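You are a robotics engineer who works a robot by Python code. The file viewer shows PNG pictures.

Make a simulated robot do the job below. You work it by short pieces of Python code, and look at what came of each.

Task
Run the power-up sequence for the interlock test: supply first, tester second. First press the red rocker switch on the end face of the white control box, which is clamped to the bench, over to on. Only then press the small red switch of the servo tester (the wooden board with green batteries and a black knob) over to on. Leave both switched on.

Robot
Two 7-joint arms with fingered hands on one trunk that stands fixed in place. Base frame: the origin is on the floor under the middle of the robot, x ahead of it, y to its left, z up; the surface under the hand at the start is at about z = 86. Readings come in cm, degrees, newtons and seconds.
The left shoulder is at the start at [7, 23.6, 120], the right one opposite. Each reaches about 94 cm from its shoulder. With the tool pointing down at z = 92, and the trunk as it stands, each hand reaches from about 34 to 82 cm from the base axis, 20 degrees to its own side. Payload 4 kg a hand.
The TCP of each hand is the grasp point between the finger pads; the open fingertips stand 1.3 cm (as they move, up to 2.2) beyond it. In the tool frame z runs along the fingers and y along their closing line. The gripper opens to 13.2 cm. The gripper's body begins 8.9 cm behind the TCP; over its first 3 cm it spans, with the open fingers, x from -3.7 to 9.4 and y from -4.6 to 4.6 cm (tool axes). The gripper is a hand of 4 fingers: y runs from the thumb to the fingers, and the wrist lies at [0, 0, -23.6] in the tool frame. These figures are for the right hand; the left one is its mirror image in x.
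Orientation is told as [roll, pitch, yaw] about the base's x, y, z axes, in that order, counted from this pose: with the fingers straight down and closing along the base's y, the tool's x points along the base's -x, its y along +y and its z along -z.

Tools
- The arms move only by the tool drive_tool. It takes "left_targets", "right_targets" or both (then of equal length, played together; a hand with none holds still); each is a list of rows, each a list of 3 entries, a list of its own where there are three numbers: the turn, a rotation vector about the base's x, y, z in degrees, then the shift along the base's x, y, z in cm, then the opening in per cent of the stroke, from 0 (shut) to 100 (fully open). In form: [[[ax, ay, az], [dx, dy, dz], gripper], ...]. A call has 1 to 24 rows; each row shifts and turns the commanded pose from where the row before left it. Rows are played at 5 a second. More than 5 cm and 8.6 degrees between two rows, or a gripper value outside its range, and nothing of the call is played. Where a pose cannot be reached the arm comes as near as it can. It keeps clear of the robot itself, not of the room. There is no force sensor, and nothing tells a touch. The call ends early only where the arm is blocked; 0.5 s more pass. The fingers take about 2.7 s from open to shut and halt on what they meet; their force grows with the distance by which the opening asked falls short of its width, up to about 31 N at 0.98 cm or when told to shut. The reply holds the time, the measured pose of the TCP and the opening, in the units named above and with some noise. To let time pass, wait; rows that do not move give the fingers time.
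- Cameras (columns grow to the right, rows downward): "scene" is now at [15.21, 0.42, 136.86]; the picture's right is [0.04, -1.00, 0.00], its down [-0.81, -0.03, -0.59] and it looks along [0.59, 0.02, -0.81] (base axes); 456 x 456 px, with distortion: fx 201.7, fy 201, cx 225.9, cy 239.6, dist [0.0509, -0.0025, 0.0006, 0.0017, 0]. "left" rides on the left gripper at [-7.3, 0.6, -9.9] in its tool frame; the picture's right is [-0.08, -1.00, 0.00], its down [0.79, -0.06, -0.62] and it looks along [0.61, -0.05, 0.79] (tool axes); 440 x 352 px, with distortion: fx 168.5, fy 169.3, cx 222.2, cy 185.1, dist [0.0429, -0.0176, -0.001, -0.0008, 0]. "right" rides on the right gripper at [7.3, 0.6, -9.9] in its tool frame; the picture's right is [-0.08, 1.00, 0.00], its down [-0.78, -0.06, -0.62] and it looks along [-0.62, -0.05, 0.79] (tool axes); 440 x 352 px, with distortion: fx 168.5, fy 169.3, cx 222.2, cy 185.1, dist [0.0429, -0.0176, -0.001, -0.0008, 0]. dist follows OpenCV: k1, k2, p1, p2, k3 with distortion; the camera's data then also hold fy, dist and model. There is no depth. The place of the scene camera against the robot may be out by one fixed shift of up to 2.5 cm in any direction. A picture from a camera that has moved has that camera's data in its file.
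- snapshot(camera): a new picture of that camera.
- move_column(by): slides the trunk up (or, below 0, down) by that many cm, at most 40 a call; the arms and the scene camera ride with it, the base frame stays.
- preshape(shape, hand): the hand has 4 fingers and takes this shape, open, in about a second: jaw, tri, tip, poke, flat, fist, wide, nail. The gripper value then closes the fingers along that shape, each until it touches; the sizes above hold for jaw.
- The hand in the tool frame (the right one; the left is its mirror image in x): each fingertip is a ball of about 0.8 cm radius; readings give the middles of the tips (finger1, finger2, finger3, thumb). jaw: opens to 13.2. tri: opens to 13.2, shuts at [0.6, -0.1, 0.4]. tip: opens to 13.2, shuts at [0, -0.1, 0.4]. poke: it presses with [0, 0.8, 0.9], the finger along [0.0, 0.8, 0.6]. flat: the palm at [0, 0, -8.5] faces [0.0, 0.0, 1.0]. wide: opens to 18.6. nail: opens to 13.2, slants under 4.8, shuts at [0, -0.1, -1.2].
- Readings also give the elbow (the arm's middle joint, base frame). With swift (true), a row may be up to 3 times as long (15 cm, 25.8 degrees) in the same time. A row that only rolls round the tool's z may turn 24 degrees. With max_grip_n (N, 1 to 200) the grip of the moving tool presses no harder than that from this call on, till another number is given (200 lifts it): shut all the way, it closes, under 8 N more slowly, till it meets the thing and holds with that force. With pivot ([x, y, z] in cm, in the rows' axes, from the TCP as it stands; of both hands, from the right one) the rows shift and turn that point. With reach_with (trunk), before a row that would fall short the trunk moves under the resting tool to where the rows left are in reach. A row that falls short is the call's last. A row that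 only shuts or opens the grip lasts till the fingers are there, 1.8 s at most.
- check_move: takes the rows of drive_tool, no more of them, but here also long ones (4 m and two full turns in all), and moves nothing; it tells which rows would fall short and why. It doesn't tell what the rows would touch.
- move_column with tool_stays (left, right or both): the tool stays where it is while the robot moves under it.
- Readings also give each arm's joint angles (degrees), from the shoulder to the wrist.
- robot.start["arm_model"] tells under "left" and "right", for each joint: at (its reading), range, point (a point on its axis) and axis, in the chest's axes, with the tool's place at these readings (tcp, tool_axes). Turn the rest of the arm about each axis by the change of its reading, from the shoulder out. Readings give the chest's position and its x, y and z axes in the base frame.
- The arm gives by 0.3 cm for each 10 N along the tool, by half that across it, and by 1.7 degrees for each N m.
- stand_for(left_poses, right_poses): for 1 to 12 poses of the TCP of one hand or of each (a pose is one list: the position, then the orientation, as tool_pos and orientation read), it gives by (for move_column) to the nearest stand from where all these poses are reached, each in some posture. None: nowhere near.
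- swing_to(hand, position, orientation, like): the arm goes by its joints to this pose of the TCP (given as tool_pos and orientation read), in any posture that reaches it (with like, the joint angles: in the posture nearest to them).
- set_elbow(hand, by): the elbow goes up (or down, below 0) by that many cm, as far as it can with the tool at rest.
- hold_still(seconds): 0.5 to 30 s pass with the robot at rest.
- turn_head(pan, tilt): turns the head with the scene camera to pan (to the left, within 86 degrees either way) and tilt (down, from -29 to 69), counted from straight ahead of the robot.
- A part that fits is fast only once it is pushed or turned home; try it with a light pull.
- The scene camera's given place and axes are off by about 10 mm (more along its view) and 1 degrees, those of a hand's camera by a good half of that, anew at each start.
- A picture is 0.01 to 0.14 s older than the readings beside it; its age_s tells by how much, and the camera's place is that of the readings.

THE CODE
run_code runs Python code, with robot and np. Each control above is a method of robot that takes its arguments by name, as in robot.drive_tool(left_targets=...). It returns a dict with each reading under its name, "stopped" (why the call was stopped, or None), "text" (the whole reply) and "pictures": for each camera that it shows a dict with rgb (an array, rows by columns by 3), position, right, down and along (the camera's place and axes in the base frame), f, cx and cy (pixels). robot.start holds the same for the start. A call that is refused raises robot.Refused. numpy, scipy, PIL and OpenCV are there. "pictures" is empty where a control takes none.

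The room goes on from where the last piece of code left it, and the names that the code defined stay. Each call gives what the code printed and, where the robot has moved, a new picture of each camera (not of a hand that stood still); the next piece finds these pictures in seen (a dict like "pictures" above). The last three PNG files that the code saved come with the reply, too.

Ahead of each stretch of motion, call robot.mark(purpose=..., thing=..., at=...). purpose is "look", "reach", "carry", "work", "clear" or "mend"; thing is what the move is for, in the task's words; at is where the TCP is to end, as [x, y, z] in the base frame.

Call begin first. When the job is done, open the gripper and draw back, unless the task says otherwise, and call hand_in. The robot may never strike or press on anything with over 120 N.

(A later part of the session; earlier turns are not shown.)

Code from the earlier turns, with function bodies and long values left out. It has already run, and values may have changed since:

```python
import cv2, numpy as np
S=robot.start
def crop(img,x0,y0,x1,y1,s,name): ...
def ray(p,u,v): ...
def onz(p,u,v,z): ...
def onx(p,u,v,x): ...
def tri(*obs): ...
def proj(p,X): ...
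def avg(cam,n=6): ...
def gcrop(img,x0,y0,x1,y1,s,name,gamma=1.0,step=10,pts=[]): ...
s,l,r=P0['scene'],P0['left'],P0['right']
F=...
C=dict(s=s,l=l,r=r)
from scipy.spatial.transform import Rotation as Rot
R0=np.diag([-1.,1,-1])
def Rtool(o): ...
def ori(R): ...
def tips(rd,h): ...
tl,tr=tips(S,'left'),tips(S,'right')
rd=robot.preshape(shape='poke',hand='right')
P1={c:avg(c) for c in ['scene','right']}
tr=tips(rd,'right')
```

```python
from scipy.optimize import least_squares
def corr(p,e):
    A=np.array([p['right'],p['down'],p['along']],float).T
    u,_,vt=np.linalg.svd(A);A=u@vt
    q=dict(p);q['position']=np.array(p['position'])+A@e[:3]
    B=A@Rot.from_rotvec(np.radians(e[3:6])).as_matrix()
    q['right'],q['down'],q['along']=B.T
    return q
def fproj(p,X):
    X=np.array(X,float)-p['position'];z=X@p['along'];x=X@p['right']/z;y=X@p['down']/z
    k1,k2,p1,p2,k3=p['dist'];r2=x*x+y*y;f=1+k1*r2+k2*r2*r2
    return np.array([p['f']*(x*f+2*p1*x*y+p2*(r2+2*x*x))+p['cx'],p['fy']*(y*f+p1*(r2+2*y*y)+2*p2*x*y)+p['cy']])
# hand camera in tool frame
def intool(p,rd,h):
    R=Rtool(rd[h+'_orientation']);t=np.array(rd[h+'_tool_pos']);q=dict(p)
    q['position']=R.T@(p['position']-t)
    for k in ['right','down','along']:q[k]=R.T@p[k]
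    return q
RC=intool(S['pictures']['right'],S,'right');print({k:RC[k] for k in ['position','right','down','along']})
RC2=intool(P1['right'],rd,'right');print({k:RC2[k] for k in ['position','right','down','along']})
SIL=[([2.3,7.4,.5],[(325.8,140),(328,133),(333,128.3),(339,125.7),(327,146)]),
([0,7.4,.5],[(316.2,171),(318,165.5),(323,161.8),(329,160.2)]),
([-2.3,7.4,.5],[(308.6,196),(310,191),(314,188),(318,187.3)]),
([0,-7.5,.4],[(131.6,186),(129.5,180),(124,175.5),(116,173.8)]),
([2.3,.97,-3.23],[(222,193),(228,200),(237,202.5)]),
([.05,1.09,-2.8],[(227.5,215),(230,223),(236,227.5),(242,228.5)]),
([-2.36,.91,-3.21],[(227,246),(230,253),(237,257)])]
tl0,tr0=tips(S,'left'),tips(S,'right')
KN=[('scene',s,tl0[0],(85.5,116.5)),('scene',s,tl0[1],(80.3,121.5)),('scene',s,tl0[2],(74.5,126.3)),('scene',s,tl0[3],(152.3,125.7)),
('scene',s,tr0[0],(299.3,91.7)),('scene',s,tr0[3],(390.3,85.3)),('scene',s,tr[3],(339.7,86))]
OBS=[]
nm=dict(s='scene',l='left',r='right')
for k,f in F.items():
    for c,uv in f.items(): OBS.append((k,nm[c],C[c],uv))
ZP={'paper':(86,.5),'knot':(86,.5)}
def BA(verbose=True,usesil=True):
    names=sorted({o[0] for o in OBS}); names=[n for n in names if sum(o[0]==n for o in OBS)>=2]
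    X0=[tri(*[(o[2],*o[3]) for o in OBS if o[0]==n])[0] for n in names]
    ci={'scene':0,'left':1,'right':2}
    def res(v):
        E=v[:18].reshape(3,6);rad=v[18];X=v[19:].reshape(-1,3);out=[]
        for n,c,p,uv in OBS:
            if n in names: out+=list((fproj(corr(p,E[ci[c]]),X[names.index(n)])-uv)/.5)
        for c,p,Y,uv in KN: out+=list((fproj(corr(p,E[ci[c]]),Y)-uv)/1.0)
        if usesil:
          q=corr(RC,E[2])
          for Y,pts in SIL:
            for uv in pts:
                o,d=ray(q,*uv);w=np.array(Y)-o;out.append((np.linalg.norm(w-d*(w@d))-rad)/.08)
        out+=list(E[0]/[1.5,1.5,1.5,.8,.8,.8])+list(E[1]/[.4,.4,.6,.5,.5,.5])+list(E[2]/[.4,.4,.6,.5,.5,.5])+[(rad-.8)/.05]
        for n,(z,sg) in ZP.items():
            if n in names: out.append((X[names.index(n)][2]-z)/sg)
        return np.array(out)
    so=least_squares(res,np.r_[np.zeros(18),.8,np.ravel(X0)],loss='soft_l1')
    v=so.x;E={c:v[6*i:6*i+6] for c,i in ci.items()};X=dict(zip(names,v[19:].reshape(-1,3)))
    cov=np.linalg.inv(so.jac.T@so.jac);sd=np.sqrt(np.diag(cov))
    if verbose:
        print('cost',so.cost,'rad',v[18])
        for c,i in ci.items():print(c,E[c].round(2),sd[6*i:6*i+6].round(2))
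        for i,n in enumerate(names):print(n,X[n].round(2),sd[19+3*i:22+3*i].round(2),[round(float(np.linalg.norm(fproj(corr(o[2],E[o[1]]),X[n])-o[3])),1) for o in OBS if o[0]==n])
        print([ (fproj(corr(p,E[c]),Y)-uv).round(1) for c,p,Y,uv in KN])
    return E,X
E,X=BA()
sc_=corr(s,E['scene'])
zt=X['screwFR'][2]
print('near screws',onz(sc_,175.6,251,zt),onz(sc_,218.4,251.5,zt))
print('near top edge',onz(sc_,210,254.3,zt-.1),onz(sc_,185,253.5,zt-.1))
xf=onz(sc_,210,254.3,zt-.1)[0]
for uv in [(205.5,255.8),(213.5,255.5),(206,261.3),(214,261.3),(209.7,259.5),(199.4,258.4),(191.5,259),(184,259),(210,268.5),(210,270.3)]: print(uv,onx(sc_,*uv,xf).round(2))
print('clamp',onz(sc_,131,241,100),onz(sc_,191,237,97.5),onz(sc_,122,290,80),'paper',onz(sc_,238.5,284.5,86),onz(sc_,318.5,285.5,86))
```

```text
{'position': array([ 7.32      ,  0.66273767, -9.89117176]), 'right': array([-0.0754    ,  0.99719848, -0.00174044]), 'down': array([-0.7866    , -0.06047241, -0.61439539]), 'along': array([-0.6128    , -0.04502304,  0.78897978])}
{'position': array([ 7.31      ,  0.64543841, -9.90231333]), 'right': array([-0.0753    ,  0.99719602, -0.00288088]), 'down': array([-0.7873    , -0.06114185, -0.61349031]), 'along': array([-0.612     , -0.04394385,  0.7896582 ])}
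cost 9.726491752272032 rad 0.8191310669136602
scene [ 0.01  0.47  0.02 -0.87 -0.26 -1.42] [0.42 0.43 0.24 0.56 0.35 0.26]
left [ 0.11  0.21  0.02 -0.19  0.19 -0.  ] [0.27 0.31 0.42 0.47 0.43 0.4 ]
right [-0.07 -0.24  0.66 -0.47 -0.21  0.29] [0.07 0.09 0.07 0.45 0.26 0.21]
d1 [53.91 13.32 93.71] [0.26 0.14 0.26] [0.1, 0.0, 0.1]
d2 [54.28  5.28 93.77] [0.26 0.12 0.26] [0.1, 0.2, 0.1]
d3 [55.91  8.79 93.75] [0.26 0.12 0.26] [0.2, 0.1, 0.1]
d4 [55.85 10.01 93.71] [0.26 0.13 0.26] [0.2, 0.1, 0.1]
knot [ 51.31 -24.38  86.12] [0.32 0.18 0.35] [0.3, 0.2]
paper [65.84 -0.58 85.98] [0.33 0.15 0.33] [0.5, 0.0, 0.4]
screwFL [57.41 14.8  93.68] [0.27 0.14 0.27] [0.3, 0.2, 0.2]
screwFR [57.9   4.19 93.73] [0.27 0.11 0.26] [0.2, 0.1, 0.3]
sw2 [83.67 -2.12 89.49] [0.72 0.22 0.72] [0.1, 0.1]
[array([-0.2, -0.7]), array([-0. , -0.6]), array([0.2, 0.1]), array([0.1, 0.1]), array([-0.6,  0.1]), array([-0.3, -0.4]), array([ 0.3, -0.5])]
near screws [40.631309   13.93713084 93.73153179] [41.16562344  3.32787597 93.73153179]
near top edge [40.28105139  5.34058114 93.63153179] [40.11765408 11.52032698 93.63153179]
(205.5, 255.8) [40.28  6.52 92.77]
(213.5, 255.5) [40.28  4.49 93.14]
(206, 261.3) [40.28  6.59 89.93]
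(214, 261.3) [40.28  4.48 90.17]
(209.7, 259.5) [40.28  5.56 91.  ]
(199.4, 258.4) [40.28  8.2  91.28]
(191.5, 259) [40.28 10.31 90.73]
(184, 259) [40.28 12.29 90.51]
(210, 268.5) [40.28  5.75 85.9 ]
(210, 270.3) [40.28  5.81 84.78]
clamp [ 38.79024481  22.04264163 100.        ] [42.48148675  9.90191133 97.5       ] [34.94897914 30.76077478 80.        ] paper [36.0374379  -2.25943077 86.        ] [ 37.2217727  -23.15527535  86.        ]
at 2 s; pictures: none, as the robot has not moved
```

```python
def Rz_(tilt,yaw,roll=0):
    # tool z points forward, tilt below horizontal, yaw to the left; roll about tool z
    return Rot.from_euler('z',yaw,degrees=True).as_matrix()@Rot.from_euler('y',-(90-tilt),degrees=True).as_matrix()@R0@Rot.from_euler('z',roll,degrees=True).as_matrix()
def state(rd): return np.array(rd['right_tool_pos'],float),Rtool(rd['right_orientation'])
def row(p0,Ra,p1,Rb,g=100): return [list(map(float,np.degrees(Rot.from_matrix(Rb@Ra.T).as_rotvec()))),list(map(float,np.array(p1)-p0)),g]
p0,Ra=state(rd)
for tilt,yaw,roll in [(20,0,0),(25,15,0),(30,20,0),(25,20,45),(25,20,-45),(25,20,90),(25,20,-90),(35,10,0)]:
    Rb=Rz_(tilt,yaw,roll);pt=np.array([39,5.5,91.5])
    pa=pt-6*Rb[:,2]
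    o=robot.check_move(right_targets=[row(p0,Ra,pa,Rb),row(pa,Rb,pt,Rb)])
    print(tilt,yaw,roll,ori(Rb).round(1),'wrist',(pa-23.6*Rb[:,2]).round(1),'x',Rb[:,0].round(2));print(o['text'])
    print(robot.stand_for(right_poses=[list(map(float,np.r_[pa,ori(Rb)])),list(map(float,np.r_[pt,ori(Rb)]))])['text'])
```

```text
20 0 0 [  0. -70.   0.] wrist [ 11.2   5.5 101.6] x [-0.34  0.   -0.94]
right hand would fall short: row 1, 2 (row 1: joint 4, 5 at its end (1 is at the shoulder); short by 15.2 cm and 24.0 degrees; the last pose is in reach with the trunk moved by 10.0 cm; with reach_with the robot looks for a place from which the rows are in reach)
right fingertips at the last pose, as now bent (base frame): [[35.1, 6.3, 90.5], [36.2, 6.5, 92.5], [36.7, 6.3, 94.8], [39.3, 5.8, 91.4]]
by: None
25 15 0 [  0. -65.  15.] wrist [ 13.1  -1.4 104. ] x [-0.41 -0.11 -0.91]
right hand would fall short: row 1, 2 (row 1: joint 4, 5 at its end (1 is at the shoulder); short by 17.6 cm and 27.0 degrees; another posture of the arm reaches the last pose; with reach_with the robot looks for a place from which the rows are in reach)
right fingertips at the last pose, as now bent (base frame): [[34.9, 5.3, 90.8], [36.1, 5.8, 92.7], [36.8, 5.8, 95.0], [39.1, 5.9, 91.4]]
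by: 20.0
30 20 0 [ -0. -60.  20.] wrist [ 14.9  -3.3 106.3] x [-0.47 -0.17 -0.87]
right hand would fall short: row 1, 2 (row 1: joint 4, 5 at its end (1 is at the shoulder); short by 16.3 cm and 24.0 degrees; another posture of the arm reaches the last pose; with reach_with the robot looks for a place from which the rows are in reach)
right fingertips at the last pose, as now bent (base frame): [[34.9, 4.9, 91.1], [36.2, 5.6, 92.9], [37.0, 5.7, 95.1], [39.1, 5.9, 91.3]]
by: 10.0
25 20 45 [ 56.6 -39.9 -47.1] wrist [ 13.8  -3.7 104. ] x [-0.52  0.56 -0.64]
right hand would fall short: row 1, 2 (row 1: joint 4 at its end (1 is at the shoulder); short by 18.6 cm and 30.0 degrees; another posture of the arm reaches the last pose; with reach_with the robot looks for a place from which the rows are in reach)
right fingertips at the last pose, as now bent (base frame): [[35.0, 6.4, 92.0], [36.5, 5.4, 93.4], [37.4, 3.8, 94.9], [39.2, 5.9, 91.6]]
by: 10.0
25 20 -45 [-56.6 -39.9  87.1] wrist [ 13.8  -3.7 104. ] x [-0.04 -0.77 -0.64]
right hand would fall short: row 1, 2 (row 1: joint 4 at its end (1 is at the shoulder); short by 17.3 cm and 36.0 degrees; another posture of the arm reaches the last pose; with reach_with the robot looks for a place from which the rows are in reach)
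right fingertips at the last pose, as now bent (base frame): [[35.6, 3.2, 90.8], [35.9, 5.2, 92.0], [35.8, 6.7, 93.8], [39.0, 5.8, 91.1]]
by: 10.0
25 20 90 [ 65.  -0. -70.] wrist [ 13.8  -3.7 104. ] x [-0.34  0.94 -0.  ]
right hand would fall short: row 1, 2 (row 1: joint 4 at its end (1 is at the shoulder); short by 18.9 cm and 41.0 degrees; another posture of the arm reaches the last pose; with reach_with the robot looks for a place from which the rows are in reach)
right fingertips at the last pose, as now bent (base frame): [[35.7, 6.7, 93.7], [36.9, 4.7, 93.7], [37.3, 2.4, 93.7], [39.4, 5.6, 91.7]]
by: 10.0
25 20 -90 [-65.  -0. 110.] wrist [ 13.8  -3.7 104. ] x [ 0.34 -0.94 -0.  ]
right hand would fall short: row 1, 2 (row 1: joint 4, 5 at its end (1 is at the shoulder); short by 15.0 cm and 43.0 degrees; another posture of the arm reaches the last pose; with reach_with the robot looks for a place from which the rows are in reach)
right fingertips at the last pose, as now bent (base frame): [[36.6, 2.2, 92.1], [36.1, 4.4, 91.7], [35.0, 6.5, 92.1], [39.1, 5.5, 91.0]]
by: 10.0
35 10 0 [  0. -55.  10.] wrist [ 15.1   1.3 108.5] x [-0.56 -0.1  -0.82]
right hand would fall short: row 1, 2 (row 1: joint 4, 5 at its end (1 is at the shoulder); short by 12.5 cm and 16.0 degrees; another posture of the arm reaches the last pose; with reach_with the robot looks for a place from which the rows are in reach)
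right fingertips at the last pose, as now bent (base frame): [[34.8, 5.6, 91.5], [36.4, 6.1, 93.1], [37.4, 6.1, 95.2], [39.1, 5.9, 91.3]]
by: 20.0
at 2 s; pictures: scene
```

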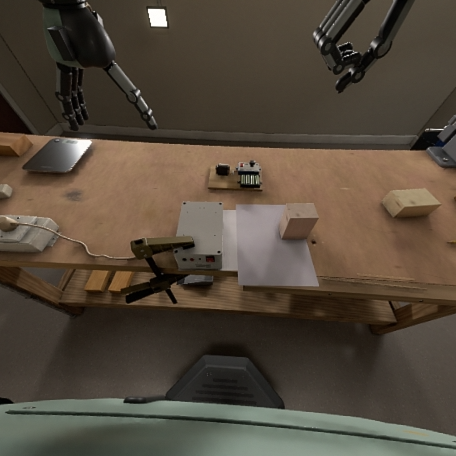

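```python
q=corr(RC,E['right'])
for n,uv,x in [('f1 DIP',(282,157),3.2),('f1 PIP',(375,179),3.3),('th DIP',(201.5,180.7),.9),('th PIP',(160,217),1.0),('DIP l',(264.5,160),3.2),('DIP r',(300,159),3.2),('DIP top',(280,150.5),3.2),('thD l',(187.5,184),.9),('thD top',(203,173.7),.9),('thD r',(216,178),.9),('nail',(226,165.7),.3)]:
    print(n,onx(q,*uv,x).round(2))
AM=S['arm_model']['right']
CH=np.array(S['chest position']);CA=np.array(S['chest axes']).T
def FK(qd,dz=0,AM=AM):
    R=np.eye(3);t=np.zeros(3);pts=[]
    for i in range(7):
        a=np.array(AM['axis'][i]);a=a/np.linalg.norm(a);p=np.array(AM['point'][i])
        pts.append(R@p+t)
        Ri=Rot.from_rotvec(a*np.radians(qd[i]-AM['at'][i])).as_matrix()
        t=t+R@(p-Ri@p);R=R@Ri
    T=R@np.array(AM['tcp'])+t;Rt=R@np.array(AM['tool_axes']).T
    W=lambda v:CH+CA@v+[0,0,dz]
    return W(T),CA@Rt,np.array([W(p) for p in pts])
o=FK(rd['right_joint angles']);print(o[0],ori(o[1]),o[2].round(1))
RG=np.array(AM['range'])
def IK(p,R,q0,dz=0,w=.002,AM=AM):
    def f(x):
        a,b,_=FK(x,dz,AM)
        return np.r_[a-p,20*Rot.from_matrix(b@R.T).as_rotvec(),w*(x-q0)]
    so=least_squares(f,np.clip(q0,RG[:,0]+1,RG[:,1]-1),bounds=(RG[:,0],RG[:,1]),max_nfev=60)
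    return so.x,np.linalg.norm(so.fun[:6])
def Rzy(z,yh):
    z=np.array(z,float);z/=np.linalg.norm(z);y=np.array(yh,float);y-=z*(y@z);y/=np.linalg.norm(y);return np.array([np.cross(y,z),y,z]).T
rng=np.random.default_rng(0)
def sols(p,R,dz=0,n=12):
    out=[]
    for i in range(n):
        x,e=IK(p,R,rng.uniform(RG[:,0],RG[:,1])*.8 if i else np.array(rd['right_joint angles']),dz)
        if e<.2: out.append((x.round(0),FK(x,dz)[2][3].round(0)))
    return out
pt=np.array([39,5.5,91.5])
for z in [(.75,.45,-.5),(.77,.2,-.6),(.77,.6,-.25)]:
    R=Rzy(z,[1,0,0]);print(z,R.round(2).T,ori(R).round(0))
    for x in sols(pt-4*np.array([1,0,0]),R,0,8): print('  ',x)
```

```text
f1 DIP [ 3.2   2.93 -2.54]
f1 PIP [ 3.3   5.38 -4.61]
th DIP [ 0.9  -1.22 -0.77]
th PIP [ 1.   -2.97 -3.66]
DIP l [ 3.2   2.14 -2.69]
DIP r [ 3.2   3.61 -2.83]
DIP top [ 3.2   3.01 -1.93]
thD l [ 0.9  -2.06 -1.02]
thD top [ 0.9  -1.19 -0.01]
thD r [ 0.9  -0.31 -0.59]
nail [0.3  0.33 1.74]
[ 56.82710032 -16.88180288 123.67802677] [-0.01835743 -0.13064126  0.01894602] [[  7.  -16.3 120.1]
 [  7.  -23.6 120.1]
 [ 12.5 -24.3 128.9]
 [ 27.7 -24.2 148.2]
 [ 52.5 -11.  150.1]
 [ 56.8 -16.9 147.3]
 [ 56.8 -16.9 141.8]]
(0.75, 0.45, -0.5) [[ 0.    0.74  0.67]
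 [ 0.67 -0.5   0.55]
 [ 0.74  0.45 -0.5 ]] [ 48.  42. -90.]
   (array([ -4.,   9., -80., 144.,  84., -47.,  -4.]), array([  5., -26.,  85.]))
   (array([ -4.,   9., -80., 144.,  84., -47.,  -4.]), array([  5., -26.,  85.]))
   (array([ -4.,   9., -80., 144.,  84., -47.,  -4.]), array([  5., -26.,  85.]))
   (array([ -4.,   9., -80., 144.,  84., -47.,  -4.]), array([  5., -26.,  85.]))
(0.77, 0.2, -0.6) [[ 0.    0.95  0.32]
 [ 0.63 -0.24  0.73]
 [ 0.77  0.2  -0.6 ]] [ 51.  18. -90.]
   (array([  64.,   13., -110.,  140.,    8., -113.,  118.]), array([ 38., -28., 104.]))
   (array([  44.,   16.,  -90.,  140.,  -21., -114.,  122.]), array([ 31., -30.,  95.]))
   (array([  54.,   16., -100.,  140.,   -8., -113.,  120.]), array([ 34., -30.,  99.]))
   (array([  23.,   12.,  -71.,  140.,  -50., -115.,  126.]), array([ 22., -28.,  89.]))
(0.77, 0.6, -0.25) [[ 0.    0.38  0.92]
 [ 0.65 -0.71  0.29]
 [ 0.76  0.6  -0.25]] [ 50.  67. -90.]
   (array([  23.,   32., -106.,  141.,   72.,  -32.,   63.]), array([ 18., -39.,  91.]))
   (array([  86.,    2., -132.,  141.,  -50., -110., -119.]), array([ 42., -22., 116.]))
   (array([-23.,  25., -56., 142.,  26., -29.,  58.]), array([ -4., -36.,  89.]))
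   (array([-42.,   6., -35., 142.,  -3., -29.,  54.]), array([-14., -26.,  93.]))
   (array([  28.,   31., -111.,  141.,   76.,  -33.,   64.]), array([ 21., -39.,  92.]))
   (array([  80.,    7., -126.,  141.,  -62., -111., -118.]), array([ 41., -25., 112.]))
at 2 s; pictures: none, as the robot has not moved
```

```python
import time
TIP=np.array([.02,.39,.37])
HS=[(np.array([0,-1.25,-.85]),.95),(np.array([0,-3,-3.7]),1.2)]
for x in (-2.3,0,2.3):
    HS+=[(np.array([x,3.0,-2.5+(.25 if x==0 else 0)]),1.0),(np.array([x,5.5,-4.6]),1.35),(np.array([x,1,-3.1]),.85)]
HS+=[(np.array([7.3,.6,-10.5]),2.6)]
def boxdist(P,lo,hi): return np.linalg.norm(np.maximum(0,np.maximum(lo-P,P-hi)))
def clear1(tipc,R):
    t=tipc-R@TIP
    return min(min(boxdist(t+R@c,np.array([40.4,2.6,86]),np.array([58,14.6,93.7])),boxdist(t+R@c,np.array([40,-80,83]),np.array([100,80,86])),boxdist(t+R@c,np.array([36,-23,85.8]),np.array([66,-2,86.1])))-r for c,r in HS)
qs=np.array(rd['right_joint angles'])
def margin(x): return np.min(np.minimum(x-RG[:,0],RG[:,1]-x))
def IKm(p,R,q0,dz):
    mid=RG.mean(1);half=(RG[:,1]-RG[:,0])/2
    def f(x):
        a,b,_=FK(x,dz)
        return np.r_[a-p,20*Rot.from_matrix(b@R.T).as_rotvec(),.0005*(x-q0),.01*np.maximum(0,15-(half-abs(x-mid)))]
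    so=least_squares(f,np.clip(q0,RG[:,0]+1,RG[:,1]-1),bounds=(RG[:,0],RG[:,1]),max_nfev=25)
    return so.x,np.linalg.norm(so.fun[:6])
t0=time.time()
for dz in (15,):
  for tilt,yaw in [(35,0),(30,15),(20,25),(40,10)]:
    for roll in (0,-45,-90,45,90,135,180):
        R=Rz_(tilt,yaw,roll);tc=np.array([39.5,5.5,91.3])
        n=R.T@np.array([1,0,0])
        x,e=IKm(tc-R@TIP-[4,0,0],R,np.array([90,30,-120,120,-40,0,0.]),dz)
        print(dz,tilt,yaw,roll,'clr %.1f'%clear1(tc,R),'n',n.round(2),'e %.2f'%e,x.round(0),FK(x,dz)[2][3].round(0))
print(time.time()-t0)
```

```text
15 35 0 0 clr 0.9 n [-0.57  0.    0.82] e 0.00 [  57.    4. -124.  117.   -1. -112.   35.] [ 35. -24. 115.]
15 35 0 -45 clr 0.3 n [-0.41 -0.41  0.82] e 0.01 [  51.    7. -115.  116.  -18. -112.   -3.] [ 33. -25. 112.]
15 35 0 -90 clr 0.0 n [-0.   -0.57  0.82] e 6.26 [  90.  -23. -132.  117.  -84.  -49.   59.] [ 38.  -8. 133.]
15 35 0 45 clr 1.1 n [-0.41  0.41  0.82] e 0.00 [  57.    4. -123.  116.   -2. -112.   81.] [ 35. -23. 115.]
15 35 0 90 clr 1.0 n [-0.    0.57  0.82] e 0.02 [-23.  -5. -67. 111.  74. -19. -25.] [ -5. -18. 103.]
15 35 0 135 clr 1.1 n [0.41 0.41 0.82] e 6.39 [  89.  -23. -132.  116.  -84.  -50.  -77.] [ 38.  -8. 132.]
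15 35 0 180 clr 1.0 n [0.57 0.   0.82] e 6.36 [  89.  -23. -132.  116.  -84.  -50.  -32.] [ 38.  -8. 133.]
15 30 15 0 clr 0.5 n [-0.48 -0.26  0.84] e 0.00 [  67.    2. -133.  120.  -19. -105.   54.] [ 38. -23. 119.]
15 30 15 -45 clr 0.1 n [-0.16 -0.52  0.84] e 0.00 [  67.    2. -132.  121.  -19. -105.    8.] [ 38. -23. 119.]
15 30 15 -90 clr 0.2 n [ 0.26 -0.48  0.84] e 0.00 [  66.    3. -131.  120.  -20. -105.  -37.] [ 38. -23. 119.]
15 30 15 45 clr 1.2 n [-0.52  0.16  0.84] e 0.00 [-11.  13. -77. 117.  69. -28. -60.] [  1. -29. 101.]
15 30 15 90 clr 0.9 n [-0.26  0.48  0.84] e 0.00 [-11.  13. -77. 116.  69. -27. -15.] [  1. -28. 101.]
15 30 15 135 clr 0.8 n [0.16 0.52 0.84] e 5.63 [  86.  -23. -140.  118.  -84.  -68.  -82.] [ 38.  -8. 130.]
15 30 15 180 clr 0.8 n [0.48 0.26 0.84] e 0.00 [  64.    3. -130.  120.  -24. -105. -125.] [ 37. -23. 118.]
15 20 25 0 clr 0.3 n [-0.31 -0.42  0.85] e 0.01 [  65.   -2. -137.  117.  -54. -112.   87.] [ 38. -20. 119.]
15 20 25 -45 clr 0.1 n [ 0.08 -0.52  0.85] e 0.00 [  66.   -2. -137.  117.  -53. -112.   41.] [ 38. -20. 119.]
15 20 25 -90 clr 0.5 n [ 0.42 -0.31  0.85] e 0.00 [  66.   -2. -136.  117.  -52. -111.   -5.] [ 38. -20. 119.]
15 20 25 45 clr 0.8 n [-0.52 -0.08  0.85] e 0.00 [  6.  25. -96. 115.  69. -23. -42.] [ 10. -36. 103.]
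15 20 25 90 clr 0.9 n [-0.42  0.31  0.85] e 0.00 [ -1.  25. -87. 115.  62. -20.   0.] [  6. -35. 102.]
15 20 25 135 clr 0.8 n [-0.08  0.52  0.85] e 0.00 [  1.  25. -90. 115.  65. -21.  45.] [  8. -35. 102.]
15 20 25 180 clr 0.7 n [0.31 0.42 0.85] e 0.00 [  65.   -3. -136.  116.  -53. -112.  -95.] [ 37. -20. 118.]
15 40 10 0 clr 0.6 n [-0.63 -0.17  0.75] e 0.00 [  59.   11. -121.  122.   -8. -102.   31.] [ 36. -28. 116.]
15 40 10 -45 clr -0.1 n [-0.32 -0.57  0.75] e 0.00 [  53.   13. -113.  122.  -23. -102.   -7.] [ 34. -29. 113.]
15 40 10 -90 clr -0.2 n [ 0.17 -0.63  0.75] e 0.00 [  45.   14. -102.  121.  -42. -104.  -44.] [ 31. -29. 110.]
15 40 10 45 clr 1.1 n [-0.57  0.32  0.75] e 0.00 [  55.   13. -116.  122.  -19. -102.   82.] [ 34. -28. 114.]
15 40 10 90 clr 0.8 n [-0.17  0.63  0.75] e 0.01 [-18.   2. -69. 118.  73. -33. -30.] [ -3. -22. 102.]
15 40 10 135 clr 0.6 n [0.32 0.57 0.75] e 3.78 [  88.  -23. -133.  119.  -84.  -55.  -81.] [ 38.  -8. 132.]
15 40 10 180 clr 0.7 n [0.63 0.17 0.75] e 3.74 [  89.  -23. -133.  119.  -84.  -55.  -36.] [ 38.  -8. 132.]
5.477410793304443
at 2 s; pictures: none, as the robot has not moved
```

```python
t0=time.time()
for dz in (0,8,16):
  for tilt,yaw,roll in [(45,0,90),(40,10,90),(40,20,70),(30,15,60),(30,15,90),(40,10,45),(35,25,90)]:
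        R=Rz_(tilt,yaw,roll);tc=np.array([39.5,5.5,91.3])
        pb=tc-R@TIP-[0,0,dz];pa=pb+[-4,0,3]
        o=robot.check_move(right_targets=[row(p0,Ra,pa,R),row(pa,R,pb,R)])
        print(dz,tilt,yaw,roll,'clr %.1f %.1f'%(clear1(tc,R),clear1(tc-[0,0,.7],R)),o['text'].split('\n')[0][:210])
print(o.keys(),time.time()-t0)
```

```text
0 45 0 90 clr 0.6 0.1 right hand would fall short: row 1, 2 (row 1: joint 5, 7 at its end (1 is at the shoulder); short by 15.5 cm and 36.0 degrees; the last pose is in reach with the trunk moved by 5.0 cm; with reach_with the robot
0 40 10 90 clr 0.8 0.3 right hand would fall short: row 1, 2 (row 1: joint 4, 7 at its end (1 is at the shoulder); short by 14.3 cm and 30.0 degrees; another posture of the arm reaches the last pose; with reach_with the robot looks f
0 40 20 70 clr 1.0 0.4 right hand would fall short: row 1, 2 (row 1: joint 4, 5 at its end (1 is at the shoulder); short by 12.8 cm and 20.0 degrees; another posture of the arm reaches the last pose; with reach_with the robot looks f
0 30 15 60 clr 1.4 1.0 right hand would fall short: row 1, 2 (row 1: joint 4 at its end (1 is at the shoulder); short by 16.4 cm and 29.0 degrees; another posture of the arm reaches the last pose; with reach_with the robot looks for 
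0 30 15 90 clr 0.9 0.6 right hand would fall short: row 1, 2 (row 1: joint 4, 5 at its end (1 is at the shoulder); short by 16.6 cm and 36.0 degrees; another posture of the arm reaches the last pose; with reach_with the robot looks f
0 40 10 45 clr 1.1 0.7 right hand would fall short: row 1, 2 (row 1: joint 4, 5 at its end (1 is at the shoulder); short by 10.2 cm and 14.0 degrees; another posture of the arm reaches the last pose; with reach_with the robot looks f
0 35 25 90 clr 0.5 -0.0 right hand would fall short: row 1, 2 (row 1: joint 4, 5 at its end (1 is at the shoulder); short by 14.8 cm and 29.0 degrees; another posture of the arm reaches the last pose; with reach_with the robot looks f
8 45 0 90 clr 0.6 0.1 right hand would fall short: row 1, 2 (row 1: joint 5, 7 at its end (1 is at the shoulder); short by 18.0 cm and 37.0 degrees; another posture of the arm reaches the last pose; with reach_with the robot looks f
8 40 10 90 clr 0.8 0.3 right hand would fall short: row 1, 2 (row 1: joint 4, 7 at its end (1 is at the shoulder); short by 16.4 cm and 31.0 degrees; another posture of the arm reaches the last pose; with reach_with the robot looks f
8 40 20 70 clr 1.0 0.4 right hand would fall short: row 1, 2 (row 1: joint 4, 5 at its end (1 is at the shoulder); short by 14.1 cm and 20.0 degrees; another posture of the arm reaches the last pose; with reach_with the robot looks f
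8 30 15 60 clr 1.4 1.0 right hand would fall short: row 1, 2 (row 1: joint 4 at its end (1 is at the shoulder); short by 19.2 cm and 29.0 degrees; another posture of the arm reaches the last pose; with reach_with the robot looks for 
8 30 15 90 clr 0.9 0.6 right hand would fall short: row 1, 2 (row 1: joint 4 at its end (1 is at the shoulder); short by 19.8 cm and 38.0 degrees; another posture of the arm reaches the last pose; with reach_with the robot looks for 
8 40 10 45 clr 1.1 0.7 right hand would fall short: row 1, 2 (row 1: joint 4, 7 at its end (1 is at the shoulder); short by 10.7 cm and 13.0 degrees; another posture of the arm reaches the last pose; with reach_with the robot looks f
8 35 25 90 clr 0.5 -0.0 right hand would fall short: row 1, 2 (row 1: joint 4, 5 at its end (1 is at the shoulder); short by 16.9 cm and 29.0 degrees; another posture of the arm reaches the last pose; with reach_with the robot looks f
16 45 0 90 clr 0.6 0.1 right hand would fall short: row 1, 2 (row 1: joint 5, 7 at its end (1 is at the shoulder); short by 20.3 cm and 37.0 degrees; another posture of the arm reaches the last pose; with reach_with the robot looks f
16 40 10 90 clr 0.8 0.3 right hand would fall short: row 1, 2 (row 1: joint 7 at its end (1 is at the shoulder); short by 18.2 cm and 30.0 degrees; another posture of the arm reaches the last pose; with reach_with the robot looks for 
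16 40 20 70 clr 1.0 0.4 right hand would fall short: row 1, 2 (row 1: joint 5, 7 at its end (1 is at the shoulder); short by 11.7 cm and 15.0 degrees; another posture of the arm reaches the last pose; with reach_with the robot looks f
16 30 15 60 clr 1.4 1.0 right hand would fall short: row 1, 2 (row 1: joint 4, 5, 7 at its end (1 is at the shoulder); short by 15.4 cm and 21.0 degrees; another posture of the arm reaches the last pose; with reach_with the robot look
16 30 15 90 clr 0.9 0.6 right hand would fall short: row 1, 2 (row 1: joint 4, 5 at its end (1 is at the shoulder); short by 19.9 cm and 34.0 degrees; another posture of the arm reaches the last pose; with reach_with the robot looks f
16 40 10 45 clr 1.1 0.7 right hand would fall short: row 1, 2 (row 1: joint 5, 7 at its end (1 is at the shoulder); short by 12.4 cm and 14.0 degrees; another posture of the arm reaches the last pose; with reach_with the robot looks f
16 35 25 90 clr 0.5 -0.0 right hand would fall short: row 1 (row 1: joint 5, 7 at its end (1 is at the shoulder); short by 10.9 cm and 17.0 degrees; another posture of the arm reaches the last pose; with reach_with the robot looks for 
dict_keys(['stopped', 'text', 'right hand would fall short', 'right fingertips at the last pose, as now bent (base frame)', 'pictures']) 3.847862720489502
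at 2 s; pictures: scene
```

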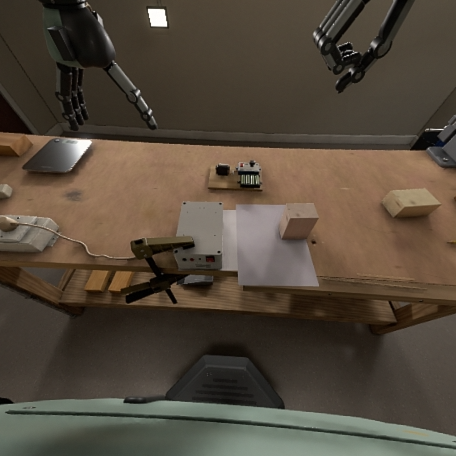

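```python
np.set_printoptions(suppress=True,linewidth=170)
def IKn(p,R,q0,dz,lim=25):
    mid=RG.mean(1);half=(RG[:,1]-RG[:,0])/2
    def f(x):
        a,b,_=FK(x,dz)
        return np.r_[a-p,20*Rot.from_matrix(b@R.T).as_rotvec(),.0005*(x-q0),.003*np.maximum(0,lim-(half-abs(x-mid)))]
    so=least_squares(f,np.clip(q0,RG[:,0]+1,RG[:,1]-1),bounds=(RG[:,0],RG[:,1]),max_nfev=40)
    return so.x,np.linalg.norm(so.fun[:6])
for dz in (12,18):
  for tilt,yaw,roll in [(30,15,60),(25,18,70)]:
    R=Rz_(tilt,yaw,roll);tc=np.array([39.8,5.5,91.3]);pb=tc-R@TIP;pa=pb+[-5.5,-1.5,5]
    qb,e=IKn(pb,R,np.array([0,25,-80,118,60,-25,-30.]),dz);qa,e2=IKn(pa,R,qb,dz)
    print(dz,tilt,yaw,roll,'press',qb.round(0),round(e,2),'stand',qa.round(0),round(e2,2),'wrist',(pa-23.6*R[:,2]).round(1),'cam',(pa+R@[7.3,.6,-9.9]).round(1),'n',(R.T@[1,0,0]).round(2),'clr',clear1(tc-[0,0,.7],R))
    for f in np.linspace(0,1,9):
        a,b,pts=FK(qs+(qa-qs)*f,dz);print('   ',a.round(0),'elbow',pts[3].round(0),'wrist',pts[5].round(0))
    print(robot.stand_for(right_poses=[list(map(float,np.r_[pa,ori(R)])),list(map(float,np.r_[pb,ori(R)]))])['text'])
```

```text
12 30 15 60 press [-15.   7. -65. 120.  60. -31. -53.] 0.0 stand [-30.   5. -65. 133.  60. -24. -69.] 0.0 wrist [ 14.1  -1.6 108. ] cam [22.4  7.4 98.4] n [-0.47  0.29  0.84] clr 0.7445708877111916
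    [ 57. -17. 136.] elbow [ 28. -24. 160.] wrist [ 57. -17. 159.]
    [ 56.  -8. 114.] elbow [ 37. -24. 151.] wrist [ 61.  -9. 137.]
    [44.  4. 97.] elbow [ 41. -24. 138.] wrist [ 55.  -1. 118.]
    [28. 18. 93.] elbow [ 41. -23. 125.] wrist [ 43.   6. 107.]
    [ 16.  30. 102.] elbow [ 36. -23. 113.] wrist [ 31.  11. 104.]
    [ 17.  34. 115.] elbow [ 28. -23. 104.] wrist [ 23.  12. 107.]
    [ 28.  30. 120.] elbow [ 16. -23.  98.] wrist [ 19.  10. 110.]
    [ 37.  18. 112.] elbow [  3. -23.  97.] wrist [ 18.   5. 110.]
    [34.  4. 96.] elbow [ -9. -24. 101.] wrist [ 14.  -2. 108.]
by: 20.0
12 25 18 70 press [ -9.  15. -71. 119.  60. -28. -34.] 0.0 stand [-24.  13. -70. 132.  60. -22. -50.] 0.0 wrist [ 13.5  -2.9 106.1] cam [22.4  7.4 98.6] n [-0.43  0.27  0.86] clr 0.7300505332678793
    [ 57. -17. 136.] elbow [ 28. -24. 160.] wrist [ 57. -17. 159.]
    [ 56.  -9. 115.] elbow [ 36. -25. 151.] wrist [ 62. -10. 138.]
    [46.  2. 98.] elbow [ 41. -25. 139.] wrist [ 57.  -3. 119.]
    [31. 16. 93.] elbow [ 41. -25. 127.] wrist [ 45.   4. 107.]
    [20. 27. 99.] elbow [ 37. -26. 115.] wrist [ 34.   8. 103.]
    [ 20.  32. 110.] elbow [ 29. -26. 105.] wrist [ 25.   9. 104.]
    [ 28.  28. 115.] elbow [ 19. -27.  99.] wrist [ 20.   8. 106.]
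    [ 36.  18. 109.] elbow [  6. -28.  97.] wrist [ 17.   3. 107.]
    [34.  4. 96.] elbow [ -6. -29. 100.] wrist [ 14.  -3. 106.]
by: 10.0
18 30 15 60 press [ -8.  13. -71. 110.  60. -29. -37.] 0.0 stand [-23.  11. -67. 123.  60. -23. -53.] 0.0 wrist [ 14.1  -1.6 108. ] cam [22.4  7.4 98.4] n [-0.47  0.29  0.84] clr 0.7445708877111916
    [ 57. -17. 142.] elbow [ 28. -24. 166.] wrist [ 57. -17. 165.]
    [ 57.  -9. 121.] elbow [ 36. -24. 157.] wrist [ 62. -10. 144.]
    [ 48.   3. 105.] elbow [ 41. -25. 145.] wrist [ 57.  -2. 126.]
    [34. 17. 99.] elbow [ 41. -25. 133.] wrist [ 47.   4. 114.]
    [ 24.  28. 104.] elbow [ 37. -25. 121.] wrist [ 36.   8. 109.]
    [ 24.  33. 113.] elbow [ 29. -26. 112.] wrist [ 28.  10. 109.]
    [ 32.  29. 117.] elbow [ 19. -26. 105.] wrist [ 23.   9. 110.]
    [ 38.  18. 109.] elbow [  6. -27. 103.] wrist [ 19.   4. 109.]
    [34.  4. 96.] elbow [ -6. -28. 106.] wrist [ 14.  -2. 108.]
by: 20.0
18 25 18 70 press [ -4.  17. -76. 108.  59. -25. -20.] 0.0 stand [-18.  18. -72. 122.  60. -20. -35.] 0.0 wrist [ 13.5  -2.9 106.1] cam [22.4  7.4 98.6] n [-0.43  0.27  0.86] clr 0.7300505332678793
    [ 57. -17. 142.] elbow [ 28. -24. 166.] wrist [ 57. -17. 165.]
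    [ 57. -10. 122.] elbow [ 36. -25. 157.] wrist [ 62. -11. 145.]
    [ 50.   1. 105.] elbow [ 41. -26. 146.] wrist [ 59.  -4. 126.]
    [37. 14. 98.] elbow [ 42. -26. 134.] wrist [ 49.   1. 114.]
    [ 27.  25. 102.] elbow [ 38. -27. 123.] wrist [ 39.   5. 108.]
    [ 26.  30. 109.] elbow [ 31. -28. 113.] wrist [ 30.   7. 107.]
    [ 31.  28. 113.] elbow [ 21. -29. 107.] wrist [ 24.   6. 107.]
    [ 37.  18. 107.] elbow [  9. -30. 104.] wrist [ 19.   3. 107.]
    [34.  4. 96.] elbow [ -3. -31. 106.] wrist [ 14.  -3. 106.]
by: 10.0
at 2 s; pictures: scene
```

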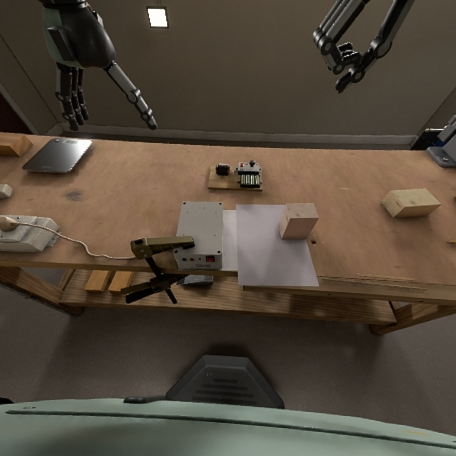

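```python
def swing_eval(qa,dz,n=15,show=False):
    a0=FK(qs,dz)[0];a1=FK(qa,dz)[0];u=(a1-a0)/np.linalg.norm(a1-a0);dev=0;zmin=999;L=0;prev=a0;ymax=-99
    for f in np.linspace(0,1,n):
        a,b,pts=FK(qs+(qa-qs)*f,dz);w=a-a0;t=np.clip(w@u,0,np.linalg.norm(a1-a0));dev=max(dev,np.linalg.norm(w-u*t))
        cam=a+b@[7.3,.6,-9.9];zmin=min(zmin,a[2]-1,cam[2]-3,pts[5][2]-6);L+=np.linalg.norm(a-prev);prev=a;ymax=max(ymax,a[1])
        if show:print('   ',a.round(0),'elbow',pts[3].round(0),'wrist',pts[5].round(0),'cam',cam.round(0))
    return dev,zmin,L,ymax
res=[]
dz=18
for pos in [(42,-6,110),(46,-8,112),(40,-10,108),(44,-14,110),(38,-3,106)]:
  for tilt,yaw,roll in [(25,18,70),(30,5,70),(35,18,70)]:
    R=Rz_(tilt,yaw,roll)
    for j2 in (20,45,65):
        q0=np.array([0,j2,-80,120,60-j2/2,-20,-30.])
        def f(x):
            a,b,_=FK(x,dz);return np.r_[a-pos,20*Rot.from_matrix(b@R.T).as_rotvec(),.01*(x[1]-j2)]
        so=least_squares(f,q0,bounds=(RG[:,0]+4,RG[:,1]-4),max_nfev=30)
        if np.linalg.norm(so.fun[:6])<.1:
            res.append((swing_eval(so.x,dz),pos,(tilt,yaw,roll),so.x.round(0)))
res.sort(key=lambda t:t[0][0])
for t in res[:22]:print(np.round(t[0],1),*t[1:])
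```

```text
[ 45.1 100.5 162.9  33.1] (38, -3, 106) (30, 5, 70) [-19.   4. -68. 139.  80. -28. -67.]
[ 45.1 100.5 163.   33.1] (38, -3, 106) (30, 5, 70) [-19.   4. -68. 139.  80. -28. -67.]
[ 45.2 100.5 163.2  33.1] (38, -3, 106) (30, 5, 70) [-19.   4. -67. 139.  80. -28. -67.]
at 2 s; pictures: none, as the robot has not moved
```

```python
from scipy.spatial.transform import Slerp
def swivel(pts):
    sh,el,wr=pts[1],pts[3],pts[5];u=(wr-sh)/np.linalg.norm(wr-sh)
    up=np.array([0,0,1.])-u*u[2];up/=np.linalg.norm(up);rt=np.cross(u,up);w=el-sh
    return np.degrees(np.arctan2(w@rt,w@up))
def IKs(p,R,psi,q0,dz):
    def f(x):
        a,b,pts=FK(x,dz);return np.r_[a-p,20*Rot.from_matrix(b@R.T).as_rotvec(),.1*((swivel(pts)-psi+180)%360-180)]
    so=least_squares(f,q0,method='lm',max_nfev=120)
    return so.x,np.linalg.norm(so.fun)
dz=18
Rp=Rz_(25,18,70);tc=np.array([39.8,5.5,91.3]);pb=tc-Rp@TIP;pa=pb+[-4.5,-1.5,4]
ps=p0+[0,0,dz]
print('start swivel',swivel(FK(qs,dz)[2]))
sl=Slerp([0,1],Rot.from_matrix([Ra,Rp]))
t0=time.time()
qq=qs.copy()
for f in np.linspace(0,1,7):
    p=ps+(pa-ps)*f;R=sl(min(1,f*1.0)).as_matrix()
    x=qq.copy();line=[]
    for psi in range(0,181,20):
        x,e=IKs(p,R,psi,x,dz)
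        if psi==20:qq=x.copy()
        line.append('%d:%s%s'%(psi,x.round(0).astype(int).tolist(),'' if e<.05 and margin(x)>0 else ' X' if e<.05 else ' ?'))
    print(round(f,2),p.round(0));print('    '+'\n    '.join(line))
print(time.time()-t0)
```

```text
start swivel 12.668840107724094
0.0 [ 57. -17. 141.]
    0:[160, -3, -172, 82, -2, 78, 97] X
    20:[141, 6, -134, 58, -100, 59, 26] X
    40:[132, 10, -111, 50, -113, 38, 24] X
    60:[124, 11, -88, 44, -121, 16, 29] X
    80:[117, 7, -60, 33, -131, -10, 37] X
    100:[112, 4, -38, 29, -141, -28, 49] ?
    120:[110, 1, -24, 28, -151, -38, 62] ?
    140:[110, -4, -9, 23, -166, -48, 80] ?
    160:[113, -7, 3, 14, -180, -56, 98] ?
    180:[113, -7, 3, 14, -180, -56, 98] ?
0.17 [ 54. -13. 134.]
    0:[167, -2, -173, 106, 10, 51, 114] X
    20:[162, 14, -152, 105, -26, 50, 97] X
    40:[149, 25, -129, 102, -59, 43, 83]
    60:[133, 31, -105, 98, -83, 32, 75]
    80:[116, 31, -80, 93, -102, 20, 71] X
    100:[103, 26, -58, 89, -118, 7, 72] X
    120:[93, 18, -39, 86, -132, -6, 76] X
    140:[88, 9, -24, 82, -147, -16, 84] X
    160:[86, -1, -11, 80, -161, -23, 94] X
    180:[85, -10, 1, 78, -176, -26, 106] X
0.33 [ 50. -10. 126.]
    0:[169, -3, -169, 126, 11, 23, 123] X
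    20:[163, 15, -154, 126, -15, 22, 116] X
    40:[152, 30, -135, 125, -40, 20, 109]
    60:[133, 39, -109, 123, -63, 15, 104]
    80:[110, 40, -81, 121, -85, 8, 100] X
    100:[91, 34, -56, 119, -105, 1, 99] X
    120:[79, 23, -38, 117, -123, -7, 100] X
    140:[72, 11, -24, 115, -140, -14, 104] X
    160:[68, -1, -13, 113, -157, -18, 109] X
    180:[67, -13, -3, 112, -173, -21, 116] X
0.5 [ 46.  -7. 118.]
    0:[163, -6, -163, 140, 9, -11, 133] X
    20:[155, 12, -150, 140, -14, -11, 130] X
    40:[142, 27, -133, 140, -36, -12, 127]
    60:[123, 38, -110, 139, -59, -14, 124]
    80:[99, 40, -83, 139, -81, -16, 123]
    100:[78, 34, -58, 138, -102, -19, 122] X
    120:[64, 23, -40, 137, -122, -23, 122] X
    140:[55, 10, -28, 136, -140, -25, 124] X
    160:[50, -3, -18, 136, -157, -27, 127] X
    180:[47, -15, -11, 135, -174, -28, 130] X
0.67 [ 42.  -3. 111.]
    0:[146, -19, -152, 146, -8, -48, 159] X
    20:[135, -2, -142, 146, -30, -48, 157] X
    40:[121, 12, -128, 146, -51, -49, 155] X
    60:[104, 22, -111, 146, -73, -50, 154] X
    80:[83, 26, -91, 145, -95, -51, 153] X
    100:[64, 23, -72, 145, -115, -52, 153] X
    120:[49, 16, -57, 145, -135, -53, 154] X
    140:[38, 7, -46, 145, -153, -53, 156] X
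    160:[29, -3, -38, 144, -170, -54, 158] X
    180:[22, -13, -32, 144, -186, -54, 161] X
0.83 [ 39.   0. 103.]
    0:[105, -47, -150, 137, -99, -56, 255] X
    20:[93, -33, -146, 136, -120, -59, 256] X
    40:[82, -21, -142, 135, -142, -62, 261] X
    60:[72, -12, -138, 134, -165, -64, 271] X
    80:[63, -3, -134, 134, -188, -64, 284] X
    100:[54, 6, -128, 134, -211, -63, 295] X
    120:[42, 15, -117, 135, -234, -60, 302] X
    140:[26, 21, -101, 136, -255, -57, 304] X
    160:[7, 21, -82, 137, -275, -53, 302] X
    180:[-11, 15, -64, 138, -294, -50, 299] X
1.0 [35.  4. 95.]
    0:[69, -67, -183, 115, -101, -39, 272] X
    20:[67, -52, -172, 112, -120, -47, 273] X
    40:[61, -39, -164, 109, -141, -55, 280] X
    60:[55, -28, -159, 107, -165, -60, 294] X
    80:[50, -18, -154, 107, -190, -61, 311] X
    100:[45, -7, -147, 109, -214, -57, 326] X
    120:[38, 4, -136, 111, -236, -49, 335] X
    140:[27, 14, -121, 114, -255, -41, 337] X
    160:[11, 20, -103, 117, -273, -32, 335] X
    180:[-6, 20, -83, 119, -291, -24, 331] X
5.990880966186523
at 2 s; pictures: none, as the robot has not moved
```

```python
AX=[np.array(a)/np.linalg.norm(a) for a in AM['axis']];PT=[np.array(p) for p in AM['point']]
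KK=[np.array([[0,-a[2],a[1]],[a[2],0,-a[0]],[-a[1],a[0],0]]) for a in AX]
def FKb(Q,dz):
    n=len(Q);R=np.tile(np.eye(3),(n,1,1));t=np.zeros((n,3));pts=[]
    for i in range(7):
        pts.append(R@PT[i]+t);th=np.radians(Q[:,i]-AM['at'][i])[:,None,None]
        Ri=np.eye(3)+np.sin(th)*KK[i]+(1-np.cos(th))*(KK[i]@KK[i])
        t=t+np.einsum('nij,nj->ni',R,PT[i]-Ri@PT[i]);R=R@Ri
    T=R@np.array(AM['tcp'])+t;W=lambda v:CH+v@CA.T+[0,0,dz]
    return W(T),CA@R@np.array(AM['tool_axes']).T,np.stack([W(p) for p in pts],1)
dz=18
Rp=Rz_(25,18,70);pa=np.array([35.,2.,98.])
fr=np.linspace(0,1,13)[:,None]
def path(v): return np.r_[qs+(v[:7]-qs)*fr,(v[:7]+(v[7:]-v[:7])*fr)[1:]]
def bd(P,lo,hi): return np.linalg.norm(np.maximum(0,np.maximum(np.array(lo)-P,P-np.array(hi))),axis=-1)
def f(v):
    T,R,pts=FKb(path(v),dz);cam=T+R@np.array([7.3,.6,-9.9]);mid=T-R[:,:,2]*12
    out=[np.diff(T,axis=0).ravel()*.3,np.diff(R,axis=0).ravel()*2,3*(T[-1]-pa),60*Rot.from_matrix(R[-1]@Rp.T).as_rotvec()]
    for P,r_ in [(T,2),(cam,3),(mid,6),(pts[:,5],6),(pts[:,3],7)]:
        out.append(2*np.maximum(0,r_+5-bd(P,[37,9,70],[45,26,101])))
        out.append(2*np.maximum(0,r_+4-bd(P,[40,-80,70],[100,80,96])))
        out.append(np.maximum(0,r_+4-bd(P,[50,17,114+dz],[68,35,150+dz])))
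        out.append(np.maximum(0,r_+1-bd(P,[-10,-14,100+dz],[14,14,148+dz])))
    return np.concatenate(out)
best=[]
for qm in ([90,60,-90,110,-20,0,40],[60,50,-70,100,0,20,0],[100,50,-70,120,-40,0,60],[40,60,-60,120,20,0,0]):
    so=least_squares(f,np.r_[qm,[-18,18,-72,125,62,-20,-35]],bounds=(np.tile(RG[:,0]+8,2),np.tile(RG[:,1]-8,2)),max_nfev=80)
    print(so.cost,so.x.round(0));best.append((so.cost,so.x))
v=min(best,key=lambda t:t[0])[1]
T,R,pts=FKb(path(v),dz)
for i in range(0,len(T),2):print(T[i].round(0),'z',R[i][:,2].round(2),'elbow',pts[i,3].round(0),'wrist',pts[i,5].round(0),'cam',(T[i]+R[i]@[7.3,.6,-9.9]).round(0))
print(np.linalg.norm(np.diff(T,axis=0),axis=1).sum(),np.linalg.norm(T[0]-T[-1]))
```

```text
14.772307547454966 [  92.   85. -110.  122.   -5.   37.   62.   -2.   23.  -88.  126.   76.  -27.  -33.]
14.772307565151987 [  92.   85. -110.  122.   -5.   37.   62.   -2.   23.  -88.  126.   76.  -27.  -33.]
14.772307618281703 [  92.   85. -110.  122.   -5.   37.   62.   -2.   23.  -88.  126.   76.  -27.  -33.]
14.772307534027648 [  92.   85. -110.  122.   -5.   37.   62.   -2.   23.  -88.  126.   76.  -27.  -33.]
[ 57. -17. 142.] z [ 0. -0. -1.] elbow [ 28. -24. 166.] wrist [ 57. -17. 165.] cam [ 50. -16. 152.]
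[ 57. -18. 132.] z [-0.13  0.17 -0.98] elbow [ 31. -32. 162.] wrist [ 60. -22. 155.] cam [ 51. -20. 142.]
[ 56. -17. 123.] z [-0.21  0.38 -0.9 ] elbow [ 32. -40. 156.] wrist [ 60. -26. 145.] cam [ 50. -22. 133.]
[ 53. -15. 118.] z [-0.21  0.61 -0.77] elbow [ 31. -46. 150.] wrist [ 58. -30. 137.] cam [ 48. -23. 127.]
[ 51. -14. 117.] z [-0.13  0.8  -0.59] elbow [ 27. -52. 144.] wrist [ 54. -33. 131.] cam [ 45. -23. 123.]
[ 49. -14. 119.] z [ 0.03  0.92 -0.38] elbow [ 21. -56. 139.] wrist [ 48. -36. 128.] cam [ 41. -23. 122.]
[ 47. -17. 122.] z [ 0.24  0.95 -0.18] elbow [ 13. -58. 137.] wrist [ 42. -39. 126.] cam [ 38. -24. 124.]
[ 48. -10. 119.] z [ 0.27  0.96 -0.09] elbow [ 19. -56. 134.] wrist [ 41. -32. 121.] cam [ 38. -17. 117.]
[ 47.  -3. 116.] z [0.36 0.93 0.04] elbow [ 22. -54. 129.] wrist [ 38. -25. 115.] cam [ 37. -10. 113.]
[ 46.   1. 114.] z [0.53 0.84 0.14] elbow [ 23. -50. 122.] wrist [ 33. -19. 111.] cam [ 35.  -3. 109.]
[ 44.   3. 111.] z [0.73 0.68 0.11] elbow [ 20. -45. 114.] wrist [ 27. -13. 108.] cam [ 33.   2. 107.]
[ 41.   3. 105.] z [ 0.88  0.47 -0.09] elbow [ 14. -40. 108.] wrist [ 21.  -8. 107.] cam [ 29.   4. 104.]
[35.  2. 98.] z [ 0.86  0.28 -0.42] elbow [  6. -35. 105.] wrist [ 14.  -5. 108.] cam [ 23.   6. 101.]
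74.69487797976655 52.27749088342637
at 2 s; pictures: none, as the robot has not moved
```

```python
qm,qa=v[:7],v[7:]
pm,Rm,_=FK(qm,dz);pe,Re,_=FK(qa,dz)
print(pm,ori(Rm),pe,ori(Re))
print(robot.stand_for(right_poses=[list(map(float,np.r_[pe,ori(Re)]))])['text'])
fl=lambda a:[float(x) for x in a]
robot.mark(purpose='reach',thing='red rocker switch on the white control box',at=fl(pe))
rd=robot.move_column(by=18);print(rd['right_tool_pos'],rd['chest position'],rd['stopped'])
rd=robot.swing_to(hand='right',position=fl(pm),orientation=fl(ori(Rm)),like=fl(qm))
print(rd['text'])
```

```text
[ 47.45816829 -16.63487871 122.14641651] [ 79.31166422  -7.40318987 -12.58401179] [34.84148158  1.86784156 98.11176166] [ 63.70690709 -17.9771401  -63.08991709]
by: 20.0
[57.35, -16.72, 141.15] [0.44, 0.11, 137.79] None
time: 8.8
left_tool_pos: [58.43, 25.79, 133.22]
left_orientation: [0.1, 0.1, 0.0]
left_width: 13.18
left_shape: jaw
left_fingertips: [[-2.32, 7.4, 0.46], [0.0, 7.39, 0.44], [2.27, 7.49, 0.47], [0.02, -7.6, 0.45]]
left_joint angles: [140.3, 22.6, -135.0, 76.6, -83.8, 48.3, -142.2]
left_elbow: [29.65, 34.7, 162.03]
right_tool_pos: [47.49, -16.55, 122.16]
right_orientation: [79.4, -7.3, -12.5]
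right_width: 0.0
right_shape: poke
right_fingertips: [[2.29, 1.17, -3.34], [-0.03, 1.09, -3.3], [-2.27, 1.12, -3.3], [-0.02, 0.18, 0.35]]
right_joint angles: [91.7, 85.4, -109.4, 122.4, -5.6, 36.8, 62.3]
right_elbow: [12.88, -57.92, 136.96]
trunk travel left (down, up): [-85.9, 8.1]
chest position: [0.45, -0.14, 137.98]
chest axes: [[1.0, 0.0, -0.0031], [0.0, 1.0, 0.0009], [0.0031, -0.0009, 1.0]]
head pan, tilt: [2.0, 53.8]
at 9 s; pictures: scene, right, left
```

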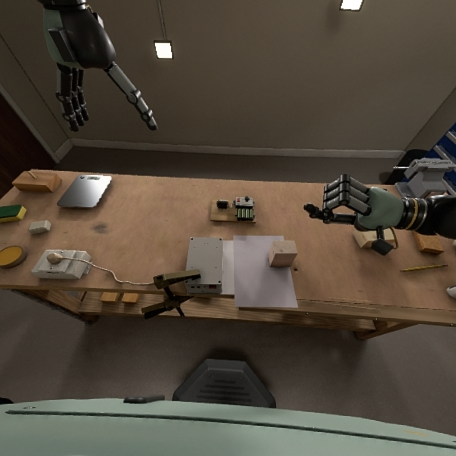

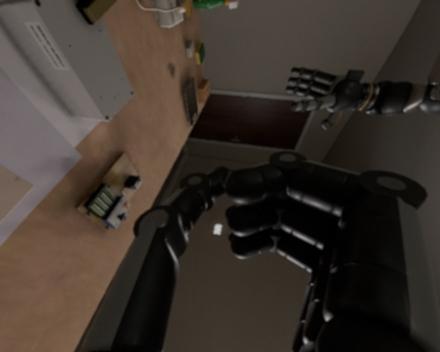

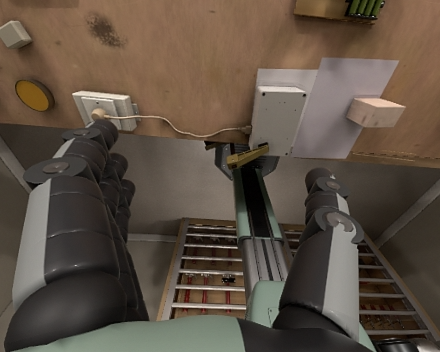

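```python
P2={c:avg(c) for c in ['scene','right','left']};rd2=rd
try:
    rd=robot.swing_to(hand='right',position=fl(pe),orientation=fl(ori(Re)),like=fl(qa))
    print(rd['text'])
    P3={c:avg(c) for c in ['scene','right']};rd3=rd
    gcrop(P3['right']['rgb'],0,0,440,352,2,'a.png',0.7,20)
except robot.Refused as ex: print('refused',ex)
```

```text
time: 13.7
left_tool_pos: [58.43, 25.79, 133.22]
left_orientation: [0.0, 0.1, 0.0]
left_width: 13.18
left_shape: jaw
left_fingertips: [[-2.32, 7.4, 0.46], [0.0, 7.39, 0.44], [2.27, 7.49, 0.47], [0.02, -7.6, 0.45]]
left_joint angles: [140.2, 22.2, -135.3, 76.0, -83.8, 48.6, -142.5]
left_elbow: [30.15, 34.49, 161.7]
right_tool_pos: [34.88, 1.93, 98.09]
right_orientation: [63.6, -17.9, -63.2]
right_width: 0.0
right_shape: poke
right_fingertips: [[2.29, 1.17, -3.34], [-0.03, 1.09, -3.3], [-2.27, 1.12, -3.3], [-0.02, 0.18, 0.35]]
right_joint angles: [-6.0, 23.1, -84.4, 126.6, 72.7, -25.9, -34.8]
right_elbow: [3.63, -34.3, 104.93]
trunk travel left (down, up): [-85.9, 8.1]
chest position: [0.35, 0.08, 137.96]
chest axes: [[1.0, 0.0, -0.0023], [0.0, 1.0, -0.0003], [0.0023, 0.0003, 1.0]]
head pan, tilt: [2.0, 53.8]
at 14 s; pictures: scene, right, a.png
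```

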